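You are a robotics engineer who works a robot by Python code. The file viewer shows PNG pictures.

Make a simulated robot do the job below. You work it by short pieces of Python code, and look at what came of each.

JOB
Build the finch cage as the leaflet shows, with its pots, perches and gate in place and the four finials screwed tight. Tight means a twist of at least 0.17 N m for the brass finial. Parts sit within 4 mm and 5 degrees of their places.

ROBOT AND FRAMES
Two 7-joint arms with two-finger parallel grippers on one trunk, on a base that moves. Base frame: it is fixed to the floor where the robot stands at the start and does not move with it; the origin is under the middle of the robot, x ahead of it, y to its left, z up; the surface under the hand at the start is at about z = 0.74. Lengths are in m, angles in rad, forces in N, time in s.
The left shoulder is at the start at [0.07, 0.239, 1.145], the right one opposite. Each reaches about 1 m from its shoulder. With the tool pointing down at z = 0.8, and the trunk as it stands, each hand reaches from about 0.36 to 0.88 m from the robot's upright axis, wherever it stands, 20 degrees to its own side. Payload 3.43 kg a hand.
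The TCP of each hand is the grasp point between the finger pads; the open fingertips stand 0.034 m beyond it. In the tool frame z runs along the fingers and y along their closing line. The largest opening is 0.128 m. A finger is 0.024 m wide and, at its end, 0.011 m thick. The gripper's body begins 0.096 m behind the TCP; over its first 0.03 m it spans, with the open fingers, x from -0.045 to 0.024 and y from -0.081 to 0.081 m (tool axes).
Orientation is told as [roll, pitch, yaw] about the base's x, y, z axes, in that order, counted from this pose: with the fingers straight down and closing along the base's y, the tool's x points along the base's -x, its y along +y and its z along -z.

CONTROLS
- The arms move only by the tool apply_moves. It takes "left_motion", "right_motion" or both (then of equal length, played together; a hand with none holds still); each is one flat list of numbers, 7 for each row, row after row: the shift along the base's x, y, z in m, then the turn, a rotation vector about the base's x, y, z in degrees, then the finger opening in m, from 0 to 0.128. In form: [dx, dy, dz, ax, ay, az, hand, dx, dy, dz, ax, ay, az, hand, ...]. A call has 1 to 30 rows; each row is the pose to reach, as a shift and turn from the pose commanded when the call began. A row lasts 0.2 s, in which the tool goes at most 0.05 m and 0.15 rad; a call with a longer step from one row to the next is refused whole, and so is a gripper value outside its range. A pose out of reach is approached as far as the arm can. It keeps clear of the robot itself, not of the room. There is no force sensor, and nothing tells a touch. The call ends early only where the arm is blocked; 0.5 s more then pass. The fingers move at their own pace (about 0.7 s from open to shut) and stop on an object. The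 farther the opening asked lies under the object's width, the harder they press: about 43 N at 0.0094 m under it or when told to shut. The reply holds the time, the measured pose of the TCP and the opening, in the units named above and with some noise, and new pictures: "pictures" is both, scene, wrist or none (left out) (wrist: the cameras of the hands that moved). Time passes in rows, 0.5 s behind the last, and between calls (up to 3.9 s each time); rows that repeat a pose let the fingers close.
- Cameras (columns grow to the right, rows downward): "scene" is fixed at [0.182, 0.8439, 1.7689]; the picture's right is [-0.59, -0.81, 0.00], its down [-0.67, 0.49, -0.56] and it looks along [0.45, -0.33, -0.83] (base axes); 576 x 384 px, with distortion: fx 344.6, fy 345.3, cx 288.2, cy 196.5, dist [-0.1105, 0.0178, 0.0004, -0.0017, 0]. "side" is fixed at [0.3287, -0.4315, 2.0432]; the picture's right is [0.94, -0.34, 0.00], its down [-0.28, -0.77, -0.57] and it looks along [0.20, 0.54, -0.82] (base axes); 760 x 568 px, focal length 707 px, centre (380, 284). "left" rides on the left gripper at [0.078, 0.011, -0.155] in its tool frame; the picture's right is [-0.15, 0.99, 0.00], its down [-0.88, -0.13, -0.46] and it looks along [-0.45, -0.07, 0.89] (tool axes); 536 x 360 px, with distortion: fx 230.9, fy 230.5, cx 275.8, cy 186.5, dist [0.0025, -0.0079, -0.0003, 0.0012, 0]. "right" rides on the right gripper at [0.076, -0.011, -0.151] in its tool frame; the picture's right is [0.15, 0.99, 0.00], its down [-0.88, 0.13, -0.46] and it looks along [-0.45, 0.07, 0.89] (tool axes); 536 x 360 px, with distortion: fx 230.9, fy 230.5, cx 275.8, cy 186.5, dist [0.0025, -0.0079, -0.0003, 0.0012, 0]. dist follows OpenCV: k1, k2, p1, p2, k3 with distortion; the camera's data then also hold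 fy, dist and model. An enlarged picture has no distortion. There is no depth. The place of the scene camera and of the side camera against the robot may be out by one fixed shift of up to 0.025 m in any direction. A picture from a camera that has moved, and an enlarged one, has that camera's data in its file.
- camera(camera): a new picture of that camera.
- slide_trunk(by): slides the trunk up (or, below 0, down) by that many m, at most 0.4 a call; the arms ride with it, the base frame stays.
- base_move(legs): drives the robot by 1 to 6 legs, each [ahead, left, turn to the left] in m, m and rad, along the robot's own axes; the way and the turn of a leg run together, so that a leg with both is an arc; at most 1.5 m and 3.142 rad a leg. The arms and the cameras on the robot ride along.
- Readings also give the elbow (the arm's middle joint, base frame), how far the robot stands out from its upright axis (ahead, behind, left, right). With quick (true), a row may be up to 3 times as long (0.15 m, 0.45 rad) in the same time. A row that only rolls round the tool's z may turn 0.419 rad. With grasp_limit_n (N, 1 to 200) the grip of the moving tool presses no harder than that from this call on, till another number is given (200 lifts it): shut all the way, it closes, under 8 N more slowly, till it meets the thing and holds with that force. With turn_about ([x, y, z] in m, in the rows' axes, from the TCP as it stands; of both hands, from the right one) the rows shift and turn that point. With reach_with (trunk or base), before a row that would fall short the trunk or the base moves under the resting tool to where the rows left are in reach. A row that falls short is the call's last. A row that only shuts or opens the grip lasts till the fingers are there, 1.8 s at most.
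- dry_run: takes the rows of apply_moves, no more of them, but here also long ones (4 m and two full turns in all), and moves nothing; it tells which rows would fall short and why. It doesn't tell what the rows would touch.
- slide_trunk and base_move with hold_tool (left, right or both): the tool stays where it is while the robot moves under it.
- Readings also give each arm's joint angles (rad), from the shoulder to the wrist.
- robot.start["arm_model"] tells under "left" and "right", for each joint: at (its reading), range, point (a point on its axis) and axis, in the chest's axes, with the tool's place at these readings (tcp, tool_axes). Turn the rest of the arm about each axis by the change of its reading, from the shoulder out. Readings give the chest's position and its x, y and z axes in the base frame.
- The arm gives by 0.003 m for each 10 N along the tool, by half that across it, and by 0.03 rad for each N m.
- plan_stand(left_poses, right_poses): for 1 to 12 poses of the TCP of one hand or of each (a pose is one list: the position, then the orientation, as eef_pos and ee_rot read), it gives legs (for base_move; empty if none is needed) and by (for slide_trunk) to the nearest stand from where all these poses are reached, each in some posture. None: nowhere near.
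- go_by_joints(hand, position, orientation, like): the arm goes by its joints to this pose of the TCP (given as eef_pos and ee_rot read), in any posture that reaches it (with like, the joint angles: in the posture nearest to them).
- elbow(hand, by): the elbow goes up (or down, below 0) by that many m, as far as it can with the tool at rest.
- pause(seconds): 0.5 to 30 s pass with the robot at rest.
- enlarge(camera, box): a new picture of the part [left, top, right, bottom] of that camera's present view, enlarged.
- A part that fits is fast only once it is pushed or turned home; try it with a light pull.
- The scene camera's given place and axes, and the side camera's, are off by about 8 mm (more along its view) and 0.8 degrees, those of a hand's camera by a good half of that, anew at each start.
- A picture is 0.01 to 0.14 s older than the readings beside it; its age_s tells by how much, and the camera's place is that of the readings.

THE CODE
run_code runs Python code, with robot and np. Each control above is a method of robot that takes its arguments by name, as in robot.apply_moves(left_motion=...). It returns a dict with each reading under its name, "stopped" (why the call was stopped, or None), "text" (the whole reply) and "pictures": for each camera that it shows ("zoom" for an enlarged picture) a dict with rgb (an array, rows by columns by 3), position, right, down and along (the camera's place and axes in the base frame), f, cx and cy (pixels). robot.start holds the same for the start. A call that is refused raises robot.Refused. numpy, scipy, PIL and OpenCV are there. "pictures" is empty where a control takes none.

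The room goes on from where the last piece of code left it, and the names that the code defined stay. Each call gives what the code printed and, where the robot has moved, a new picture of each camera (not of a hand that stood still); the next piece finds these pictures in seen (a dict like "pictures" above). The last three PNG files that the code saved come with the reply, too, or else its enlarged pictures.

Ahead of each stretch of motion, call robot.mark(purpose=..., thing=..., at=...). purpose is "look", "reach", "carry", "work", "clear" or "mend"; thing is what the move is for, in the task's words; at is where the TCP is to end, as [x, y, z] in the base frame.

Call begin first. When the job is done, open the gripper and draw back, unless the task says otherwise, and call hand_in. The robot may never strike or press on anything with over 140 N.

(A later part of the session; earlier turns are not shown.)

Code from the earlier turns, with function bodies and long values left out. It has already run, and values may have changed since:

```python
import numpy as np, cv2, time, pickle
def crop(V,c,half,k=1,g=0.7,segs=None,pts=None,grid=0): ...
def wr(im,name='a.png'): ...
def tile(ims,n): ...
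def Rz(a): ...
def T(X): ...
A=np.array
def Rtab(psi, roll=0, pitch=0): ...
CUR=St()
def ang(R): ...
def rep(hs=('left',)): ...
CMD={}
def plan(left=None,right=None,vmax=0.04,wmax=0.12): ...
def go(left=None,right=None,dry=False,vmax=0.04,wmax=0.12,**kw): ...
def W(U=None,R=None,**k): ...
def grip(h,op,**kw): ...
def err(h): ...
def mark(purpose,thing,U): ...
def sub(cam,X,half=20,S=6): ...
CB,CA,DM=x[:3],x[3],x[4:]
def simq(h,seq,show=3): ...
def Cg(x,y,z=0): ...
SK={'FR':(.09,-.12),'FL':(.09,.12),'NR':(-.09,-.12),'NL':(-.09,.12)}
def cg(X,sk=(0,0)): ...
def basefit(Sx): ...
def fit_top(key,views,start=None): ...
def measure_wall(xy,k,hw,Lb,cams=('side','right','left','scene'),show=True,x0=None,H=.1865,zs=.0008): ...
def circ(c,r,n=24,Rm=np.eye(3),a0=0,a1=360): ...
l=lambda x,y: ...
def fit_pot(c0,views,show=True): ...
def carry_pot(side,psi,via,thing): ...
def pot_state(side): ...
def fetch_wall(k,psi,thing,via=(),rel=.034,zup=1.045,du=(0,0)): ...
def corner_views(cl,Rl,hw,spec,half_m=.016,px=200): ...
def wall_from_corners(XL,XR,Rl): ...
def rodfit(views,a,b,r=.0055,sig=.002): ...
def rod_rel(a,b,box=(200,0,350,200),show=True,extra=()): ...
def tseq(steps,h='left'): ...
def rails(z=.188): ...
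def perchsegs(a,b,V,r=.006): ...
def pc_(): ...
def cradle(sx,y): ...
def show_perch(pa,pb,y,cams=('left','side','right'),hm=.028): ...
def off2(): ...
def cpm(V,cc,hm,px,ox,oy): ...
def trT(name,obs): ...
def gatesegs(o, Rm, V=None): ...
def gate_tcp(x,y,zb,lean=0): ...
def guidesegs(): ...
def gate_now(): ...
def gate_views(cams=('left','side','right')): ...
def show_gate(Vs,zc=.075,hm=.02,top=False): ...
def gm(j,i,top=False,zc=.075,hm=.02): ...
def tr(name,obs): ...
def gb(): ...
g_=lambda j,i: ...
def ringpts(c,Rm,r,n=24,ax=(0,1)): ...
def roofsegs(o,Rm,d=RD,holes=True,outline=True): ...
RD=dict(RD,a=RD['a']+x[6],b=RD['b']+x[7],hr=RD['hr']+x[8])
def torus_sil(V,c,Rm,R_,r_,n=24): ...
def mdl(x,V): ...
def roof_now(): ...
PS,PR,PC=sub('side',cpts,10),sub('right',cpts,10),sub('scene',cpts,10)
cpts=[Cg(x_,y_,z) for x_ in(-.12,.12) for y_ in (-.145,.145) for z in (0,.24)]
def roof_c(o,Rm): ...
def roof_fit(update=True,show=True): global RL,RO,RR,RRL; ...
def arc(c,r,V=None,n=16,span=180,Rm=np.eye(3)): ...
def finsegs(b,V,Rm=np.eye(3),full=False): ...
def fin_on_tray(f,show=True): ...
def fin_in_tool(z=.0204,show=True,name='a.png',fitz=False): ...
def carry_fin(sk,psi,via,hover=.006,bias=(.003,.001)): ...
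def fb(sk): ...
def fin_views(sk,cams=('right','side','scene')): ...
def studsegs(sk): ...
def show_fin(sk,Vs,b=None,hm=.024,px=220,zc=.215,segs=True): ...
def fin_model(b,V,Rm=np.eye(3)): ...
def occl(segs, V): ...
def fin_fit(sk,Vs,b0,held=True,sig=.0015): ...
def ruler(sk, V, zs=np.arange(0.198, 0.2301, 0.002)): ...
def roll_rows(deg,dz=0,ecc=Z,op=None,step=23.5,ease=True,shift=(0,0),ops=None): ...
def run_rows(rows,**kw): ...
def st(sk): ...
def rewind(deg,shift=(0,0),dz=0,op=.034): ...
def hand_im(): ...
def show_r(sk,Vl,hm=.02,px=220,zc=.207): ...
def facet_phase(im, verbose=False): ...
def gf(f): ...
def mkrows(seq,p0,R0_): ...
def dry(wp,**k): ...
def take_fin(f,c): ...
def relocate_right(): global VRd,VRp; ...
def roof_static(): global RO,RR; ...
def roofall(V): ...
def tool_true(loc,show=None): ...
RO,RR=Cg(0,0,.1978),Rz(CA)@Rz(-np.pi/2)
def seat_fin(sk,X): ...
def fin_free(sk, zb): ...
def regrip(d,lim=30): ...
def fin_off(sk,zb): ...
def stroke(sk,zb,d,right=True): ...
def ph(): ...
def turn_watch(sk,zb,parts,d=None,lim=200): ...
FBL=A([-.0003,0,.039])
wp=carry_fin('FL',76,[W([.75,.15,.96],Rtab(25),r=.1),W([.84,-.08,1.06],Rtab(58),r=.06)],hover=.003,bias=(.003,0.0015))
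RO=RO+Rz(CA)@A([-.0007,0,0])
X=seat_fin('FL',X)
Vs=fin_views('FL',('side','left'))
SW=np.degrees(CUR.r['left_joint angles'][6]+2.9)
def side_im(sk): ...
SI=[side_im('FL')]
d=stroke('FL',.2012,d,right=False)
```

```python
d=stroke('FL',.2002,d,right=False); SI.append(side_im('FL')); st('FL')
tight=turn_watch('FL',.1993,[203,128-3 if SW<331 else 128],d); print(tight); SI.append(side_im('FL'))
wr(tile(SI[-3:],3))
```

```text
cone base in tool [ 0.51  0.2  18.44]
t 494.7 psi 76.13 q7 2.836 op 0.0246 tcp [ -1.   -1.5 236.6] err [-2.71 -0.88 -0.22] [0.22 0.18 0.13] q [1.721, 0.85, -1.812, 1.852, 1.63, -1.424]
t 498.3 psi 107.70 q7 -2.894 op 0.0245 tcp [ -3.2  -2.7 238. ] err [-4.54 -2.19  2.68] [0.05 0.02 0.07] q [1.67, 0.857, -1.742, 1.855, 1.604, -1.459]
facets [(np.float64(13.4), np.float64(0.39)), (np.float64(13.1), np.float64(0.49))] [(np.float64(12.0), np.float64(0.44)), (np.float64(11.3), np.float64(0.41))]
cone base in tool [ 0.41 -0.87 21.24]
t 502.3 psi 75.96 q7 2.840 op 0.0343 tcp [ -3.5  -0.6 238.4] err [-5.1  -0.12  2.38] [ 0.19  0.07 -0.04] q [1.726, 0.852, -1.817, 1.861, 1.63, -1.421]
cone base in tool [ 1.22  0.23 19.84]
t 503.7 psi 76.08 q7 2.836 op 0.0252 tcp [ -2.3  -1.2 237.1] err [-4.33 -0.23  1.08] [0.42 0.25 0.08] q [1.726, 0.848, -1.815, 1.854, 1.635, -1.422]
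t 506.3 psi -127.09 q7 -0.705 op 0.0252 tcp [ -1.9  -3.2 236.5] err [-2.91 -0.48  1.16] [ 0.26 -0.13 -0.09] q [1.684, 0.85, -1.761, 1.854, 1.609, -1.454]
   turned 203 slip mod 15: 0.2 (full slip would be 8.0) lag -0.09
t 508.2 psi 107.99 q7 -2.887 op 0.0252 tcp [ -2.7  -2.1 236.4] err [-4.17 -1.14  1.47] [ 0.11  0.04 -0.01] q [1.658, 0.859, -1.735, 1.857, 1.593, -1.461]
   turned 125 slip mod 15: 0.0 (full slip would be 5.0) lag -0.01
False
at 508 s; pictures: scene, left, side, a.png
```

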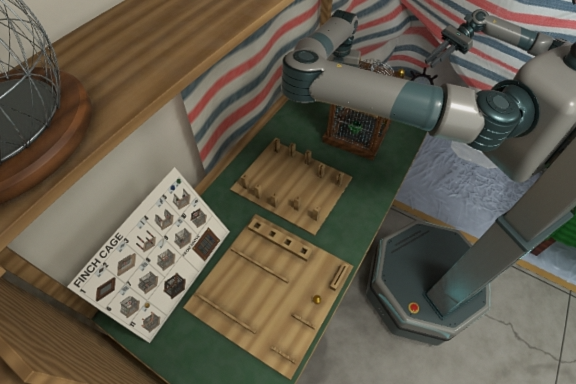

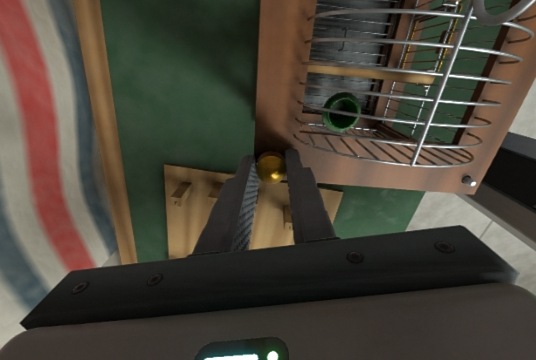

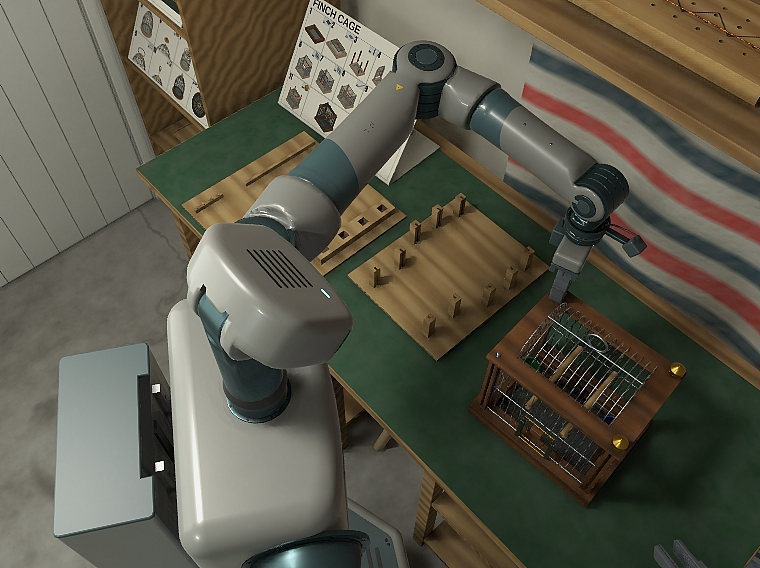

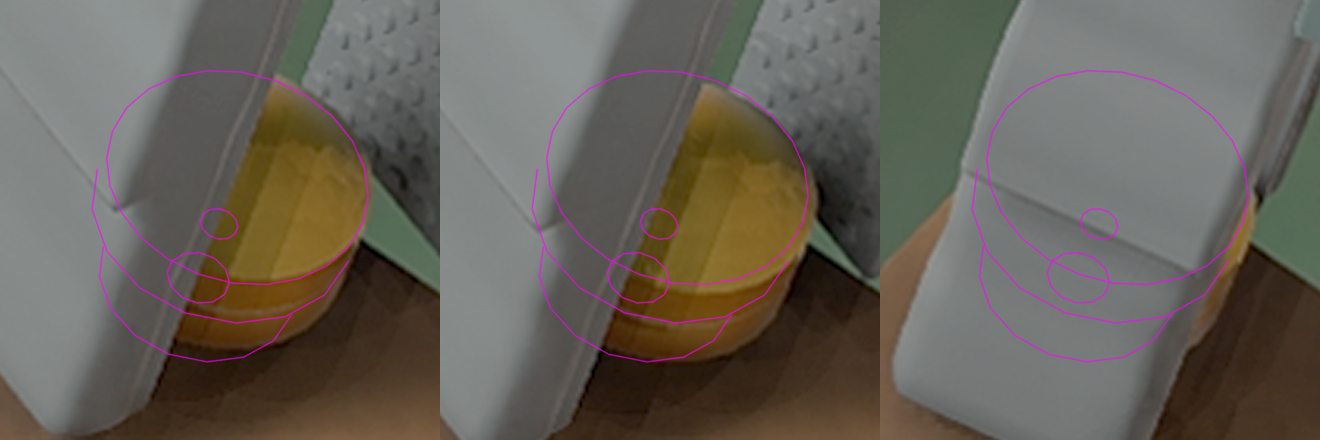

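```python
r=rewind(320,dz=1.0); d,loc=fin_off('FL',.1984); st('FL'); SI.append(side_im('FL'))
def turn_watch(sk,zb,parts,d=None,lim=200):
    if d is not None: regrip(d,lim)
    _,loc=fin_off(sk,zb); st(sk); p0=ph(); n=0
    for a in parts:
        r=run_rows(roll_rows(-a,dz=-a/360*1.2,ecc=(loc[0]*.8,0,0),ease=a>60)); st(sk); p1=ph(); s=(p0-p1+2)%15-2; lag=err('left')[1][2]; n+=a
        print('   turned',a,'slip mod 15: %.1f (full slip would be %.1f) lag %.2f'%(s,a%15,lag)); p0=p1
        if s>2.4 or lag>.6: return True
    return False
tight=turn_watch('FL',.1984,[113,53,53,53,38],d); print(tight); SI.append(side_im('FL'))
Sx=sub('side',cpts,8); Sx.d=PS.d.copy(); x=basefit(Sx); wr(tile([SI[-4],SI[-2],SI[-1]],3))
```

```text
cone base in tool [-1.62  0.4  21.94]
t 512.2 psi 68.11 q7 2.695 op 0.0338 tcp [ -0.8  -3.4 238.3] err [-2.15 -2.29  2.37] [0.31 0.31 0.11] q [1.717, 0.845, -1.81, 1.848, 1.632, -1.424]
cone base in tool [-1.11 -0.01 22.54]
t 513.1 psi 67.94 q7 2.693 op 0.0249 tcp [ -0.6  -3.3 238.9] err [-2.05 -3.34  2.97] [-0.09  0.22 -0.06] q [1.717, 0.852, -1.808, 1.855, 1.628, -1.419]
t 515.0 psi -44.99 q7 0.728 op 0.0249 tcp [ -1.6   0.4 237.5] err [-3.06 -1.11  1.95] [0.12 0.12 0.01] q [1.696, 0.859, -1.778, 1.861, 1.614, -1.442]
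   turned 113 slip mod 15: 0.0 (full slip would be 8.0) lag 0.01
t 516.2 psi -97.93 q7 -0.195 op 0.0245 tcp [  0.1   1.1 237.8] err [-2.17 -0.53  2.43] [ 0.18 -0.37  0.07] q [1.691, 0.862, -1.775, 1.866, 1.602, -1.44]
   turned 53 slip mod 15: -1.3 (full slip would be 8.0) lag 0.07
t 517.4 psi -150.70 q7 -1.121 op 0.0251 tcp [ -0.5  -0.6 237.1] err [-3.36 -1.91  1.9 ] [-0.17 -0.16  0.3 ] q [1.679, 0.864, -1.754, 1.862, 1.604, -1.45]
   turned 53 slip mod 15: 5.6 (full slip would be 8.0) lag 0.30
True
  efit n,med|e|,inl: [('side', 447, 0.2, 0.81)]
base moved [ 0.01 -0.04  0.  ] -0.01
at 517 s; pictures: scene, left, side, a.png
```

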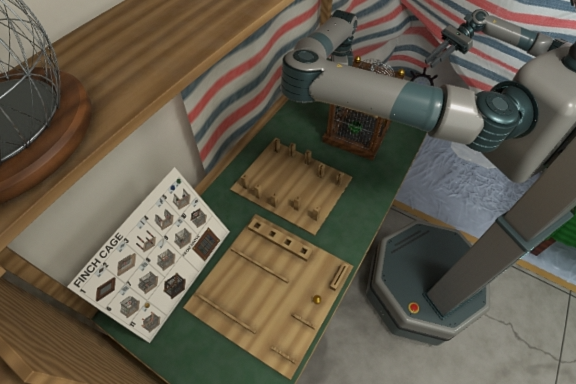

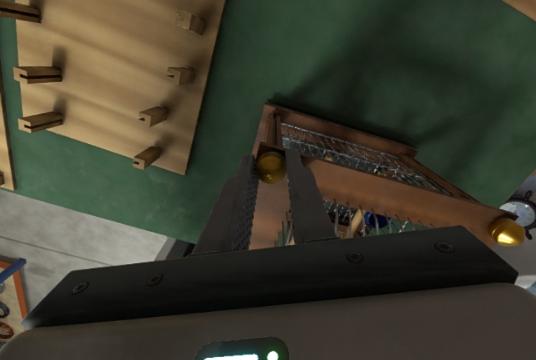

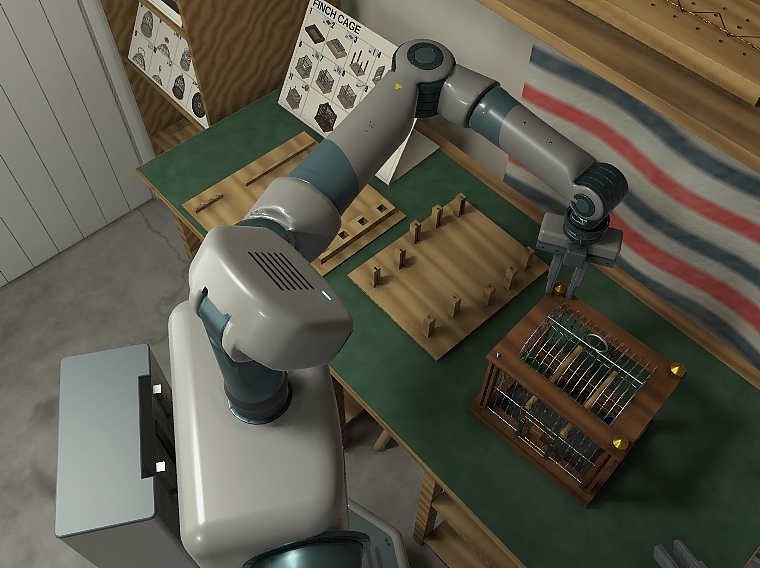

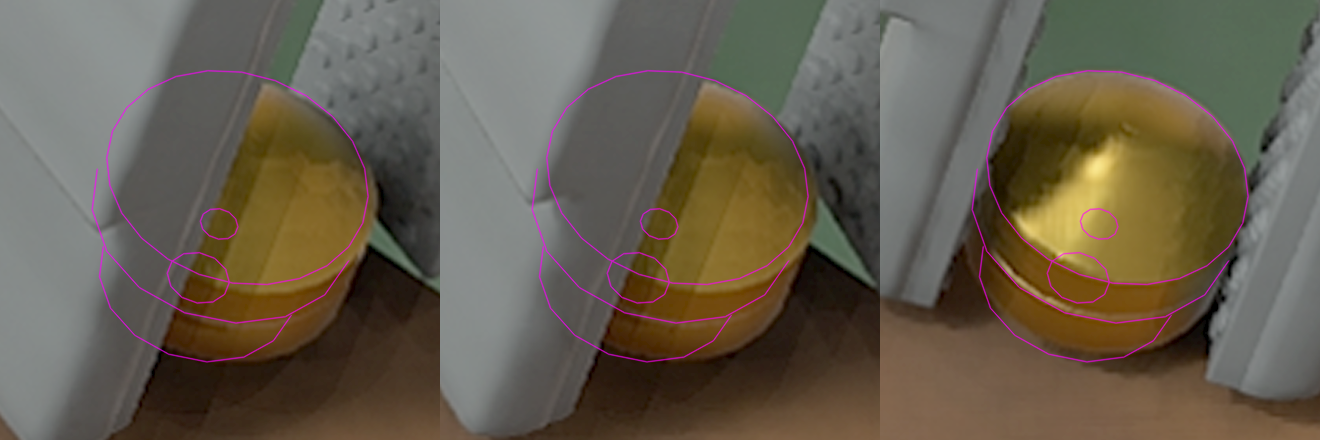

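```python
def more(sk,steps):
    p0=ph()
    for a in steps:
        r=run_rows(roll_rows(-a,ease=False,step=12)); st(sk); p1=ph(); s=(p0-p1+2)%15-2; lag=err('left')[1][2]
        print('   turned',a,'slip mod 15: %.1f (full slip would be %.1f) lag %.2f'%(s,a%15,lag)); p0=p1
more('FL',[23,8])
Sx=sub('side',cpts,8); Sx.d=PS.d.copy(); x=basefit(Sx); wr(np.hstack([side_im('FL'),cv2.resize(hand_im(),(440,440))]))
```

```text
t 518.4 psi -173.39 q7 -1.518 op 0.0241 tcp [  0.   -0.6 236.8] err [-2.78 -1.82  1.6 ] [-0.16 -0.08  0.61] q [1.681, 0.864, -1.756, 1.859, 1.607, -1.447]
   turned 23 slip mod 15: 7.0 (full slip would be 8.0) lag 0.61
t 519.1 psi 178.82 q7 -1.656 op 0.0241 tcp [  0.3  -0.4 237.2] err [-2.49 -1.62  2.  ] [-0.4  -0.05  0.82] q [1.676, 0.866, -1.749, 1.859, 1.606, -1.45]
   turned 8 slip mod 15: 7.9 (full slip would be 8.0) lag 0.82
  efit n,med|e|,inl: [('side', 447, 0.2, 0.81)]
base moved [ 0.01 -0.04  0.  ] -0.01
at 519 s; pictures: scene, left, side, a.png
```

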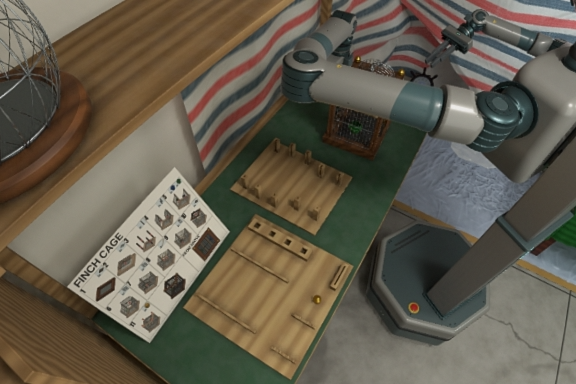

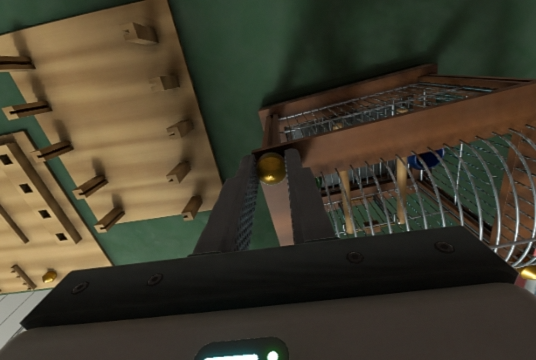

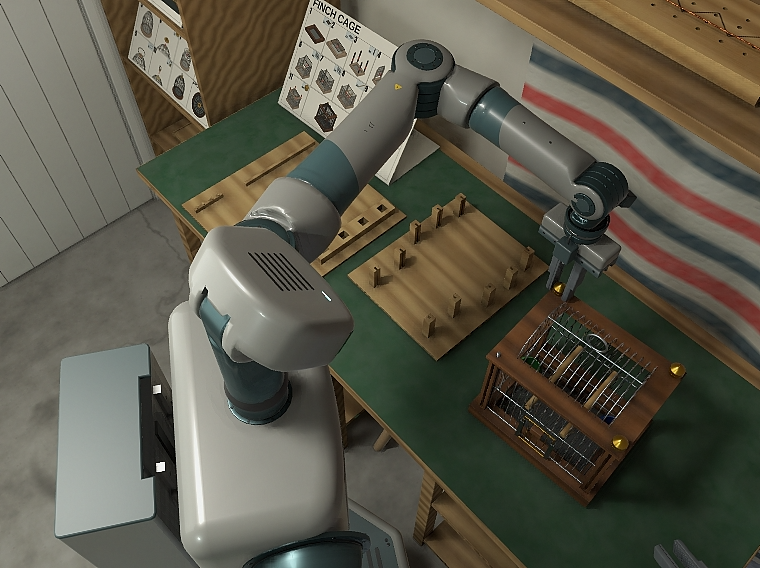

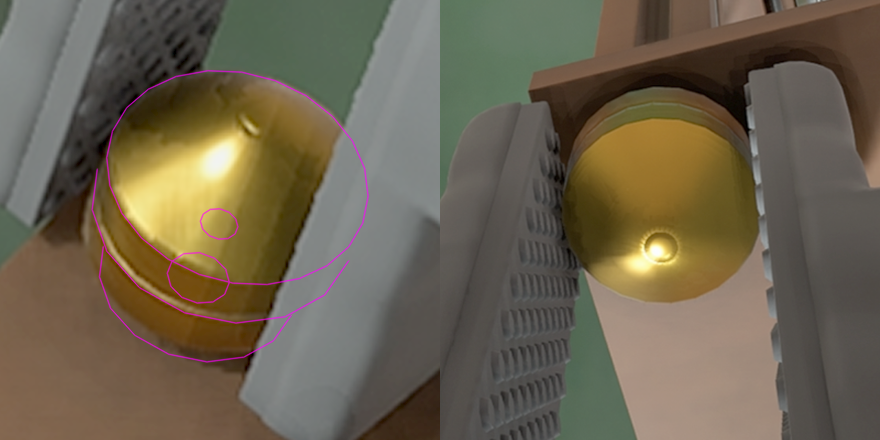

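```python
Up=T(CMD['left'][0]); print(ang(CMD['left'][1]))
GF=gf('f3')
wp=[W(Up+[0,0,.035],v=.025,r=.012),W([.855,-.16,1.06],Rtab(-172),r=.04),W([.80,0,1.03],Rtab(-145),r=.08),W([.72,.22,.95],Rtab(-105),op=.037,r=.1),W(GF+[.006,-.005,.085],Rtab(-70),r=.04),W(GF+[.003,.001,.03],v=.025)]
if dry(wp,wmax=.14):
    mark('clear','finial',Up+[0,0,.04])
    r=grip('left',.035)
    mark('reach','finial',GF)
    r=go(left=wp,wmax=.14); rep(); print(err('left'))
    c=fin_on_tray('f3')
    Vs=roof_static(); ims=[]
    for V in Vs:
      for k_ in ('FL','NL'):
        cc=Cg(*SK[k_],.206); k=np.linalg.norm(cc-V.pose()[0])/V.f; half=.022/k
        ims.append(crop(V,V.proj(cc)[0],half,170/half,g=.6,segs=(studsegs(k_) if k_=='NL' else finsegs(Cg(*SK[k_],.1975),V,full=True))+roofsegs(RO,RR,RD,holes=k_=='NL')))
    wr(tile(ims,4),'b.png')
```

```text
[  0.   0. 178.]
22 rows; every row is in reach
left t=525.3 T [0.5859 0.3987 0.8152] rpy [ -0.06  -0.17 -70.14] op 0.0365 q [1.548, 2.354, -2.192, 1.984, 1.302, -0.984, -1.0] elb [0.307 0.432 1.245] chest z 1.2578
(array([-2.44,  1.09, -0.1 ]), array([-0.18, -0.  , -0.14]))
f3 [0.5862 0.3973 0.7653] rel [  0.25  -1.39 -49.9 ]
roof (array([  0.36,  -0.19, 197.8 ]), array([0.  , 0.  , 0.07]))
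at 525 s; pictures: scene, left, side, a.png, b.png
```

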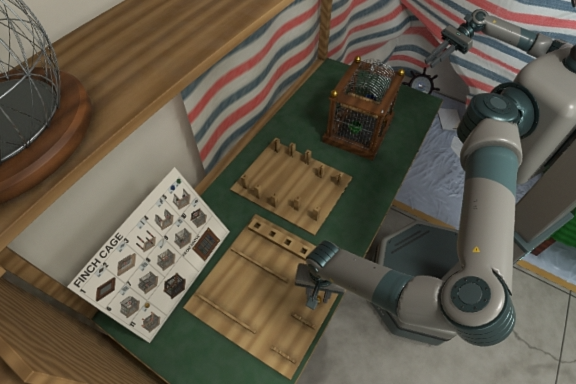

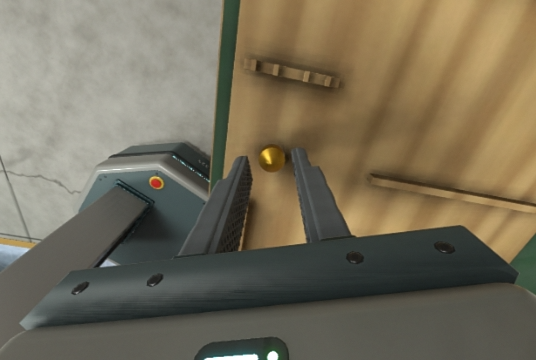

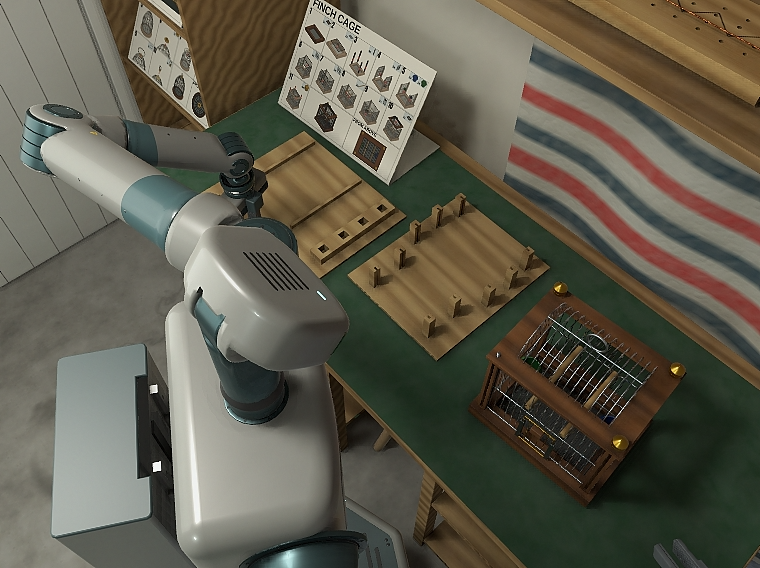

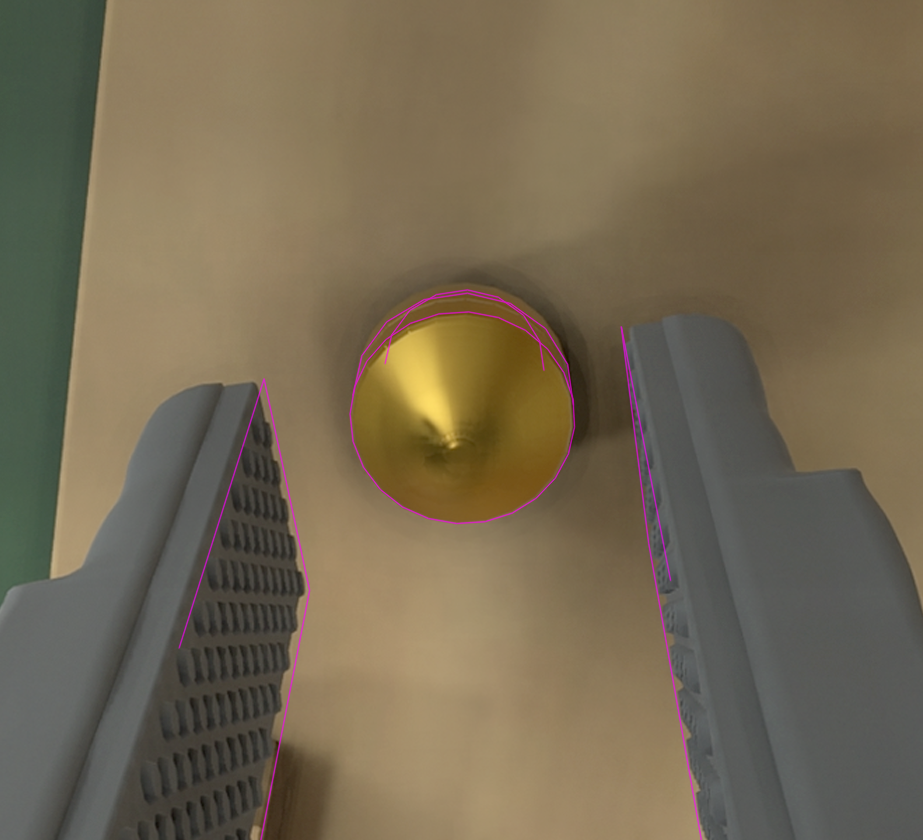

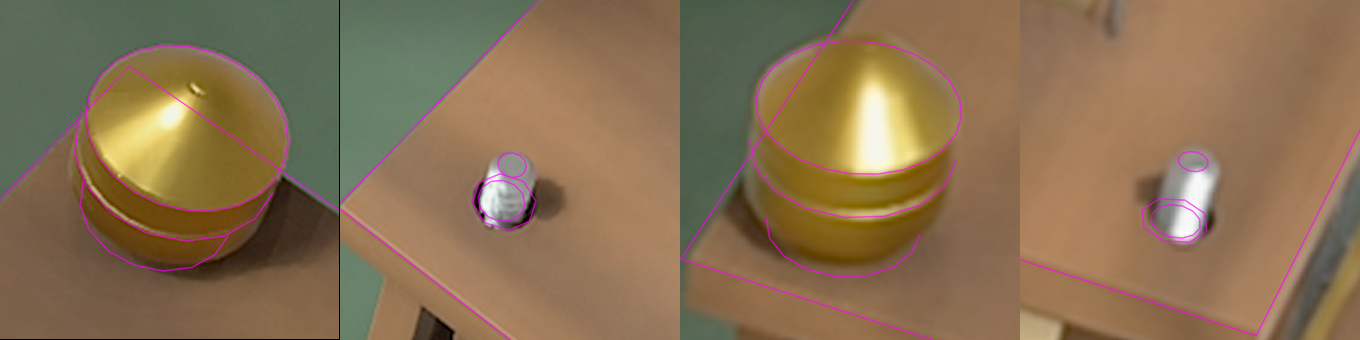

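```python
FBL=take_fin('f3',c); print(FBL)
wp=carry_fin('NL',35,[W([.745,.17,.95],Rtab(-35),r=.1),W([.765,-.07,1.05],Rtab(5),r=.08)],hover=.003,bias=(.0015,0.001))
dry(wp,wmax=.14); simq('left',plan(left=wp,wmax=.14)['left'],show=2)
```

```text
(array([-2.7, -0.5,  1.4]), array([-0.18, -0.  , -0.14]))
f3 [0.5851 0.3969 0.7653] rel [ -0.69   0.79 -21.5 ]
left t=529.1 T [0.5845 0.3957 0.7868] rpy [  0.06  -0.06 -70.14] op 0.0246 q [1.613, 2.332, -2.29, 1.943, 1.248, -0.949, -0.981] elb [0.316 0.432 1.23 ] chest z 1.2603
(array([-3.51, -1.55,  1.4 ]), array([-0.03, -0.07, -0.14]))
cone base in tool [ 0.73  0.07 21.5 ]
[0.0007 0.0001 0.0395]
24 rows; every row is in reach
[ 1.45  2.3  -2.17  1.99  1.34 -0.91 -0.96] 0.0 [0.33 0.44 1.28] [0.59 0.4  1.06]
[ 1.29  2.26 -1.98  2.12  1.38 -0.95 -0.72] 0.0 [0.35 0.44 1.32] [0.61 0.36 1.12]
[ 1.21  2.14 -1.84  2.21  1.37 -1.   -0.34] 0.0 [0.41 0.44 1.32] [0.66 0.3  1.14]
[ 1.16  2.01 -1.68  2.26  1.4  -1.1   0.  ] 0.0 [0.47 0.43 1.32] [0.7  0.24 1.16]
[ 1.14  1.87 -1.51  2.29  1.43 -1.23  0.35] 0.0 [0.53 0.42 1.3 ] [0.73 0.18 1.18]
[ 1.14  1.71 -1.36  2.32  1.47 -1.38  0.72] 0.0 [0.58 0.39 1.28] [0.75 0.11 1.21]
[ 1.19  1.52 -1.25  2.34  1.52 -1.54  1.12] 0.0 [0.65 0.36 1.25] [0.76 0.04 1.24]
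[ 1.29  1.32 -1.23  2.33  1.58 -1.67  1.51] 0.0 [0.71 0.3  1.24] [ 0.76 -0.03  1.27]
[ 1.43  1.12 -1.31  2.32  1.62 -1.71  1.94] 0.0 [0.76 0.23 1.24] [ 0.74 -0.11  1.29]
[ 1.56  0.92 -1.44  2.32  1.66 -1.66  2.37] 0.0 [0.8  0.15 1.26] [ 0.71 -0.18  1.3 ]
[ 1.63  0.78 -1.57  2.3   1.64 -1.58  2.65] 0.0 [0.81 0.09 1.28] [ 0.69 -0.22  1.29]
[ 1.62  0.78 -1.64  2.31  1.57 -1.52  2.65] 0.0 [0.81 0.09 1.28] [ 0.69 -0.22  1.26]
at 529 s; pictures: scene, left, side, a.png
```

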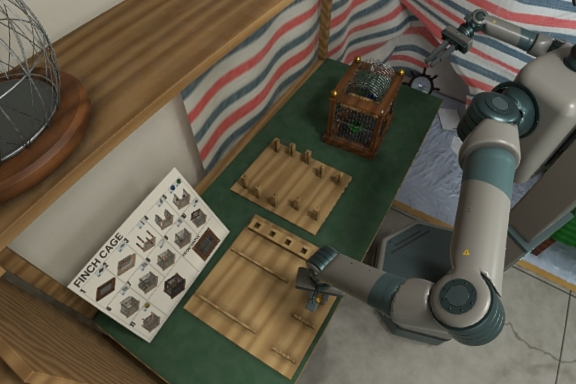

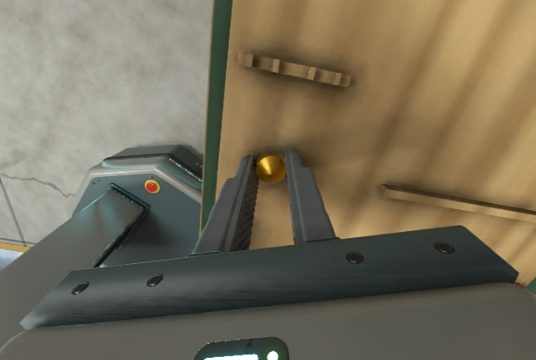

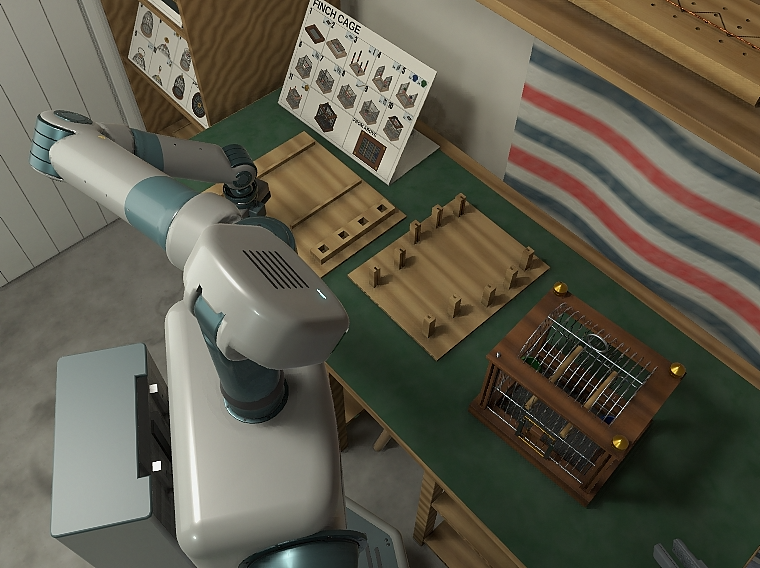

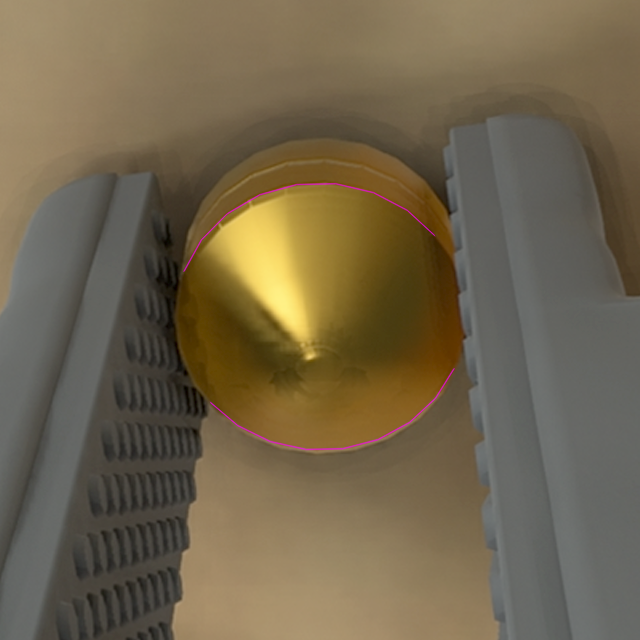

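```python
FBL=A([.0009,0,.039])
wp=carry_fin('NL',45,[W([.745,.17,.95],Rtab(-30),r=.1),W([.765,-.07,1.05],Rtab(14),r=.08)],hover=.003,bias=(.0015,0.0005))
if dry(wp,wmax=.14):
    mark('carry','finial',T(Cg(*SK['NL'],.2015+.039)))
    r=go(left=wp,wmax=.14); st('NL'); print(fb('NL'))
    RO=RO+Rz(CA)@A([-.0003,0,0])
    X=tool_true(FBL,'b.png'); print((cg(X,SK['NL'])*1000).round(2))
    Vs=fin_views('NL',('scene','side','left')); wr(np.vstack([show_fin('NL',Vs,b=X,zc=.212),show_fin('NL',Vs,zc=.212,segs=False)]))
```

```text
24 rows; every row is in reach
t 534.9 psi 44.97 q7 2.859 op 0.0246 tcp [ -1.6  -1.2 250.9] err [-3.66 -2.47  1.24] [ 0.24  0.24 -0.03] q [1.705, 0.768, -1.73, 2.33, 1.599, -1.457]
[ -2.47  -1.61 211.94]
  efit n,med|e|,inl: [('left', 150, 0.43, 0.61)]
[ -1.31  -1.37 211.76]
at 535 s; pictures: scene, left, side, b.png, a.png
```

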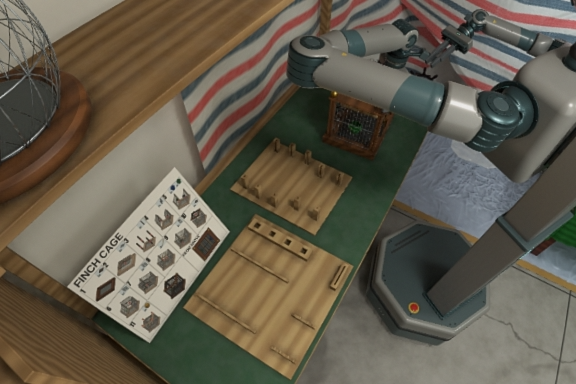

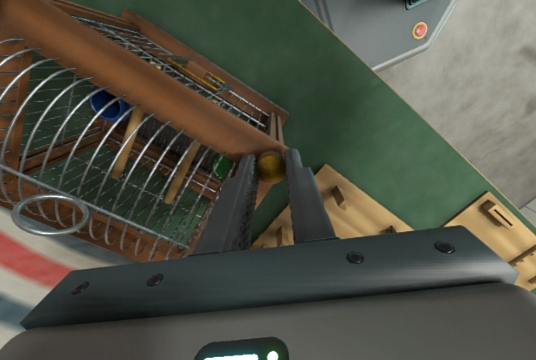

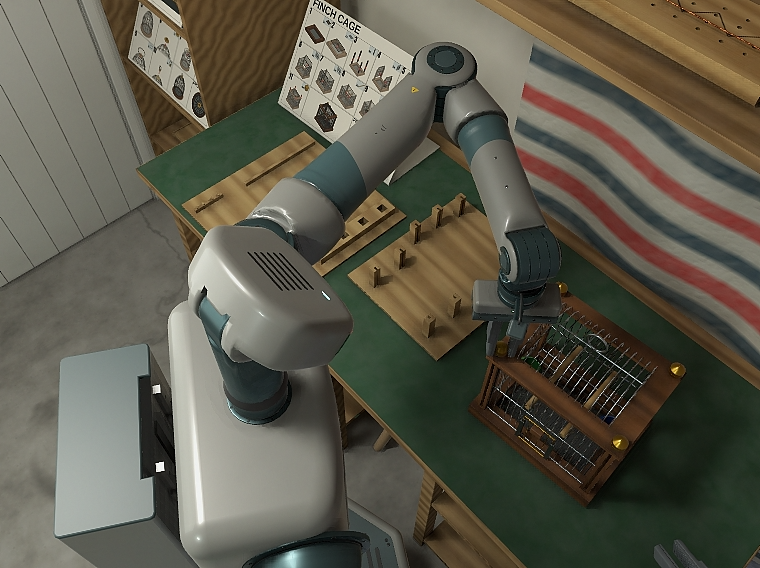

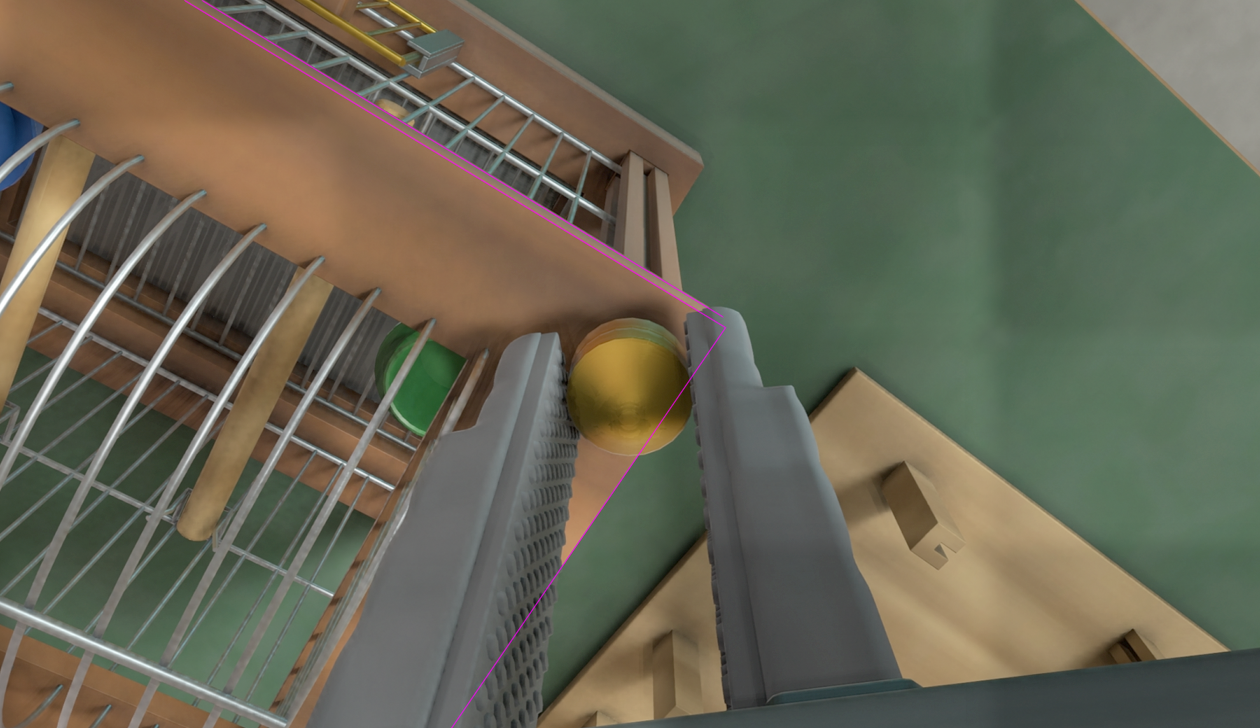

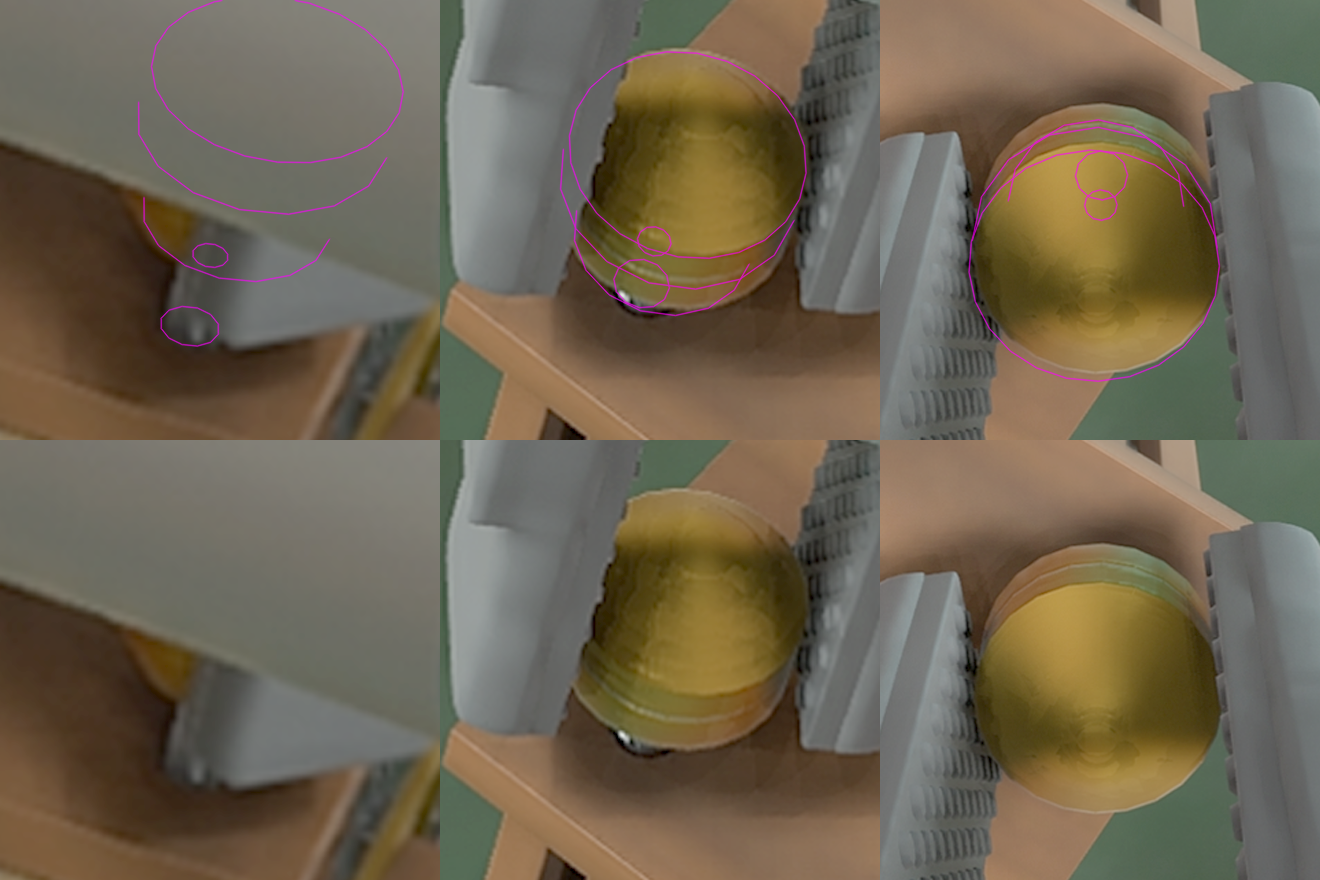

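```python
c=cg(X,SK['NL']); X0=Cg(SK['NL'][0]+c[0]*.7,SK['NL'][1]+c[1]*.6,c[2])
X=seat_fin('NL',X0)
Vs=fin_views('NL',('side','left')); wr(np.vstack([show_fin('NL',Vs,b=X,zc=.21),show_fin('NL',Vs,zc=.21,segs=False)]))
```

```text
efit n,med|e|,inl: [('left', 141, 0.41, 0.62)]
[ -1.08   0.97 209.88] [-3.62 -0.38  0.9 ]
  efit n,med|e|,inl: [('left', 142, 0.14, 0.87)]
[  0.65   1.39 208.6 ] [-3.12  0.58  1.48]
  efit n,med|e|,inl: [('left', 143, 0.36, 0.61)]
[  0.17  -0.86 209.13] [-3.09 -1.34  1.28]
  efit n,med|e|,inl: [('left', 138, 0.59, 0.59)]
[  0.4   -0.34 201.96] [-3.9   0.45  4.81] 1.28
at 538 s; pictures: scene, left, side, a.png
```

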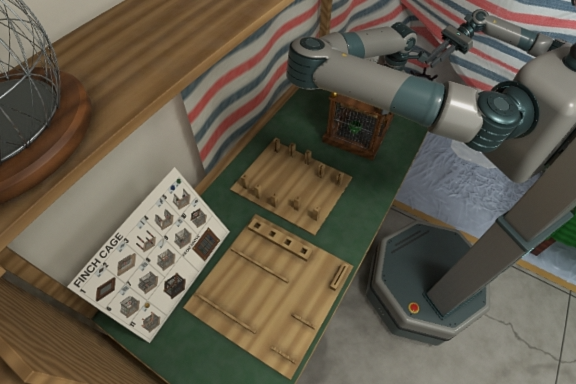

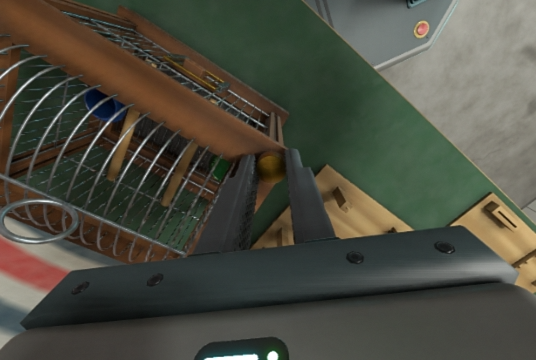

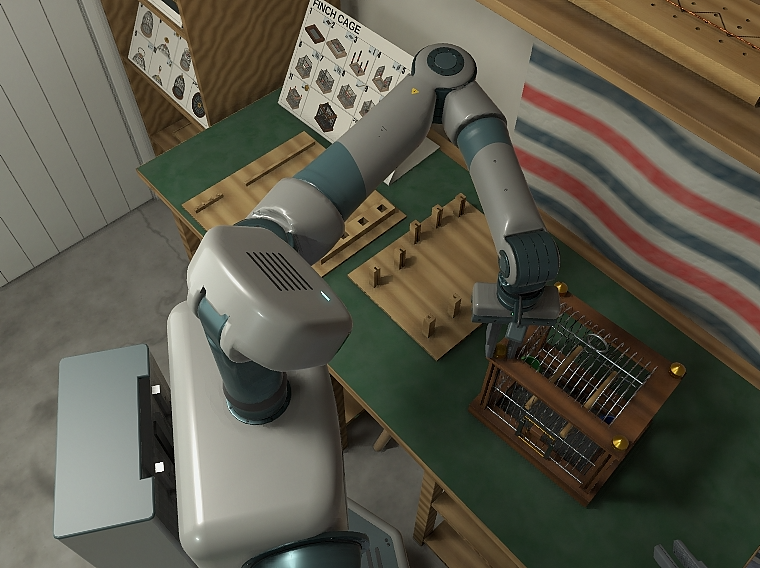

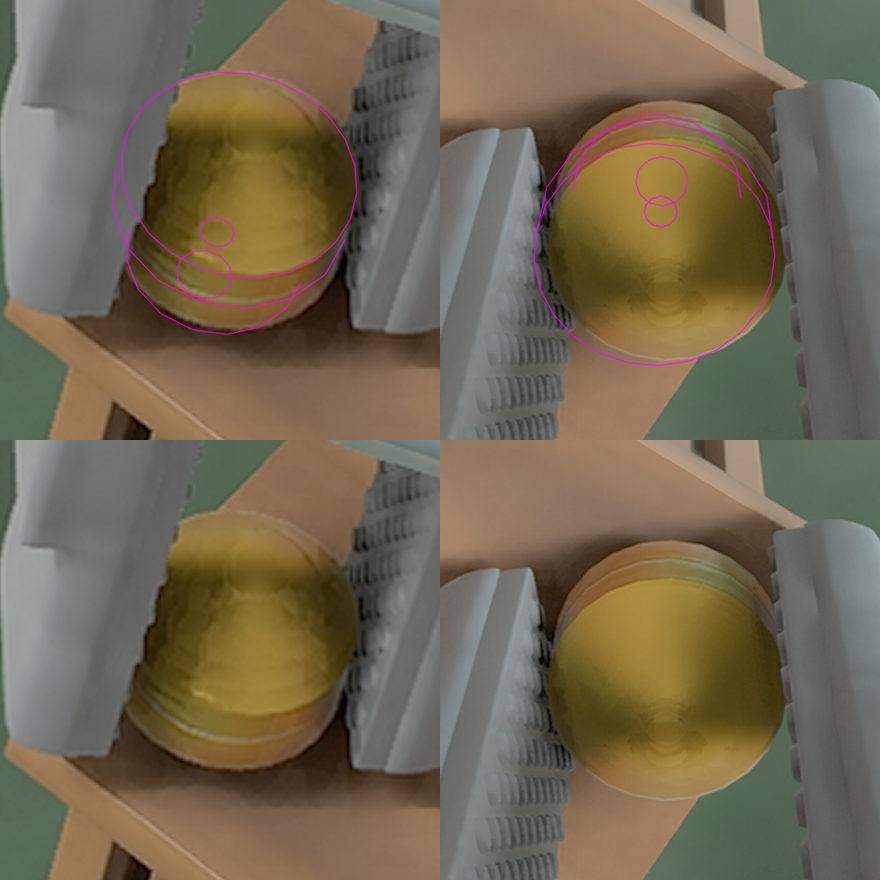

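```python
mark('work','finial',T(Cg(*SK['NL'],.198+.039)))
SW=np.degrees(CUR.r['left_joint angles'][6]+2.9); print(SW)
SI=[side_im('NL')]
r=run_rows(roll_rows(-SW,dz=-.3,ecc=(.0007,0,0))); st('NL')
r=rewind(SW,dz=1.2); st('NL'); d,loc=fin_off('NL',.2012); SI.append(side_im('NL'))
d=stroke('NL',.2012,d,right=False); SI.append(side_im('NL')); st('NL')
wr(tile(SI,3))
```

```text
329.6799153182757
t 542.1 psi 75.50 q7 -2.892 op 0.0245 tcp [ -0.4  -0.6 240.5] err [-3.54 -0.94  4.01] [-0.01  0.18  0.18] q [1.71, 0.77, -1.768, 2.334, 1.573, -1.426]
t 546.3 psi 45.02 q7 2.861 op 0.0334 tcp [  0.1  -1.6 238.3] err [-2.97 -1.93  0.61] [0.32 0.24 0.02] q [1.686, 0.766, -1.756, 2.328, 1.562, -1.438]
cone base in tool [ 0.5  -0.27 19.14]
cone base in tool [-0.38  0.03 19.84]
t 547.6 psi 45.14 q7 2.868 op 0.0252 tcp [ -1.3  -0.9 239. ] err [-4.25 -0.97  1.31] [-0.2   0.12  0.14] q [1.684, 0.77, -1.754, 2.337, 1.553, -1.435]
t 551.4 psi 75.33 q7 -2.889 op 0.0252 tcp [ -0.7  -1.7 237.4] err [-3.8  -1.57  1.21] [0.   0.   0.01] q [1.7, 0.766, -1.761, 2.332, 1.566, -1.435]
facets [(np.float64(1.1), np.float64(0.28)), (np.float64(14.2), np.float64(0.58))] [(np.float64(0.8), np.float64(0.36)), (np.float64(0.3), np.float64(0.45))]
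cone base in tool [ 0.25  1.54 20.44]
t 555.6 psi 45.02 q7 2.862 op 0.0339 tcp [  0.7  -1.5 238.6] err [-2.38 -1.28  1.71] [ 0.32 -0.08  0.02] q [1.677, 0.764, -1.747, 2.327, 1.555, -1.447]
at 556 s; pictures: scene, left, side, a.png
```

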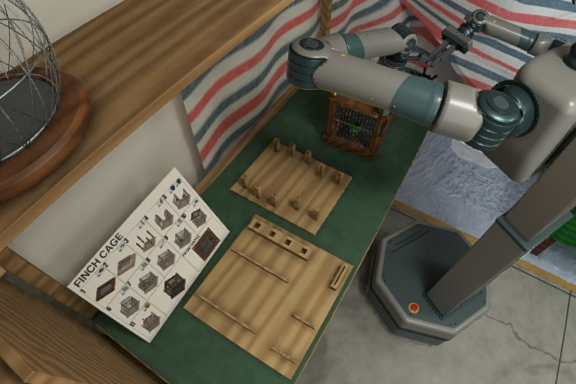

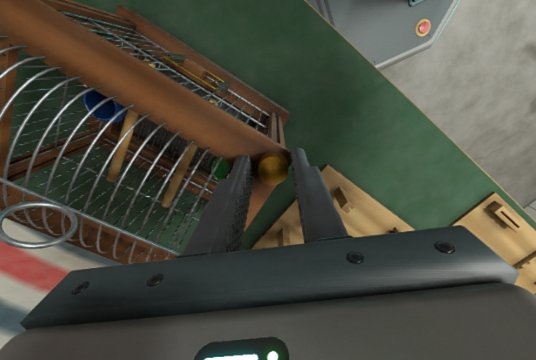

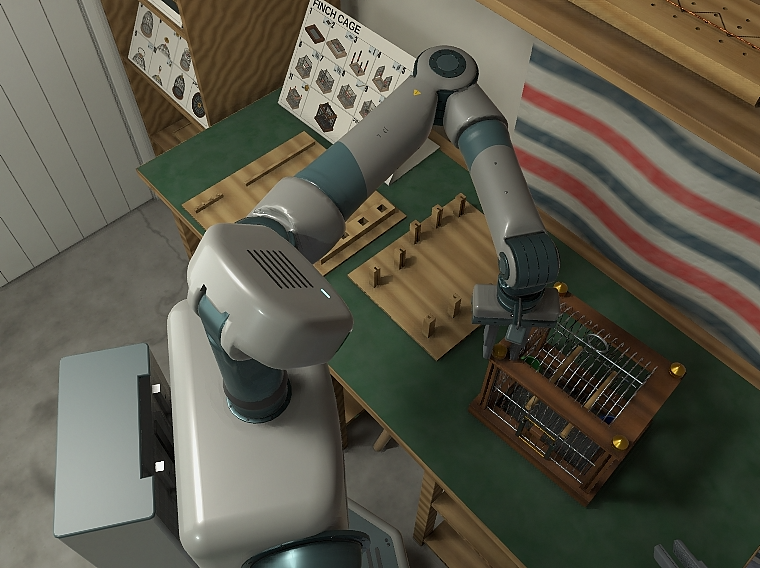

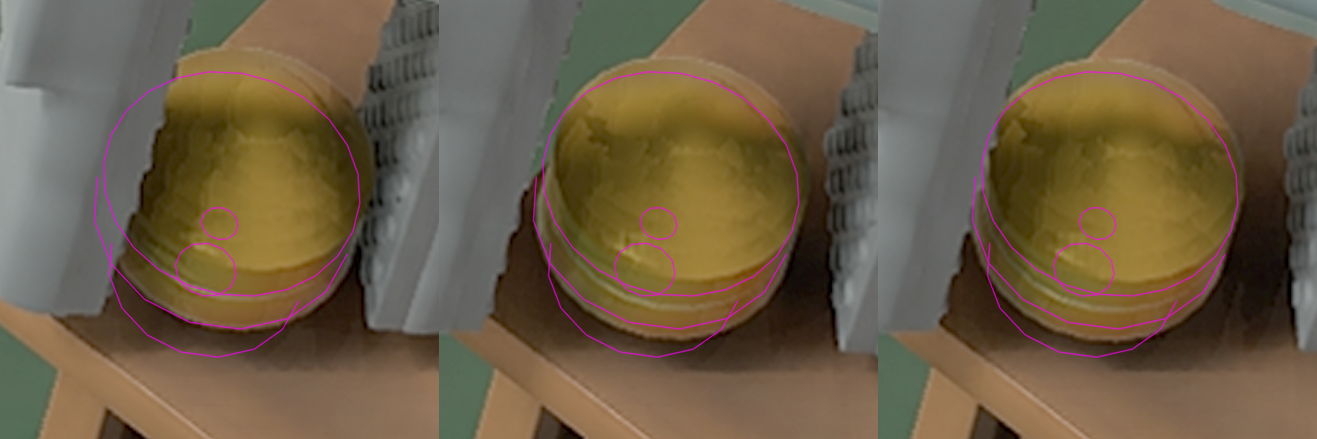

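```python
d=stroke('NL',.2002,d,right=False); SI.append(side_im('NL')); st('NL')
tight=turn_watch('NL',.1993,[203,126],d); print(tight)
if not tight:
    r=rewind(300,dz=1.0); d,loc=fin_off('NL',.1984); st('NL')
SI.append(side_im('NL'))
wr(tile([s[:438,:438] for s in SI[-3:]],3))
```

```text
cone base in tool [-0.27  0.08 20.44]
t 556.8 psi 45.02 q7 2.866 op 0.0242 tcp [ -0.8  -2.2 238.6] err [-2.91 -2.74  1.71] [0.41 0.   0.02] q [1.677, 0.763, -1.747, 2.328, 1.557, -1.449]
t 560.6 psi 75.56 q7 -2.889 op 0.0242 tcp [ -2.1  -0.8 237.6] err [-4.41 -1.36  2.21] [0.07 0.04 0.24] q [1.707, 0.764, -1.768, 2.334, 1.569, -1.429]
facets [(np.float64(15.0), np.float64(0.3)), (np.float64(14.2), np.float64(0.53))] [(np.float64(0.2), np.float64(0.33)), (np.float64(14.7), np.float64(0.52))]
cone base in tool [ 0.45 -0.02 18.54]
t 564.8 psi 44.97 q7 2.866 op 0.0344 tcp [ -1.4  -0.  235.7] err [-3.75 -0.55 -0.39] [ 0.04 -0.12 -0.03] q [1.67, 0.768, -1.737, 2.337, 1.552, -1.454]
cone base in tool [ 0.62  0.19 18.74]
t 565.4 psi 45.08 q7 2.866 op 0.0243 tcp [ -1.   -0.4 236. ] err [-3.37 -0.92 -0.09] [ 0.12 -0.04  0.08] q [1.672, 0.768, -1.737, 2.334, 1.555, -1.454]
t 568.0 psi -158.03 q7 -0.670 op 0.0243 tcp [ -2.7  -1.  236.6] err [-4.26 -1.1   1.18] [-0.1  -0.22 -0.03] q [1.688, 0.764, -1.761, 2.34, 1.546, -1.435]
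   turned 203 slip mod 15: -0.1 (full slip would be 8.0) lag -0.03
t 569.9 psi 76.08 q7 -2.871 op 0.0243 tcp [ -2.7  -1.2 236.3] err [-4.72 -2.02  1.3 ] [ 0.25 -0.18  0.08] q [1.7, 0.761, -1.773, 2.335, 1.557, -1.428]
   turned 126 slip mod 15: 0.0 (full slip would be 6.0) lag 0.08
False
cone base in tool [ 0.65 -0.3  22.14]
t 573.7 psi 15.74 q7 2.354 op 0.0341 tcp [ -0.5  -0.3 238.5] err [-2.65 -0.93  2.5 ] [ 0.47  0.02 -0.26] q [1.696, 0.764, -1.752, 2.332, 1.571, -1.445]
at 574 s; pictures: scene, left, side, a.png
```

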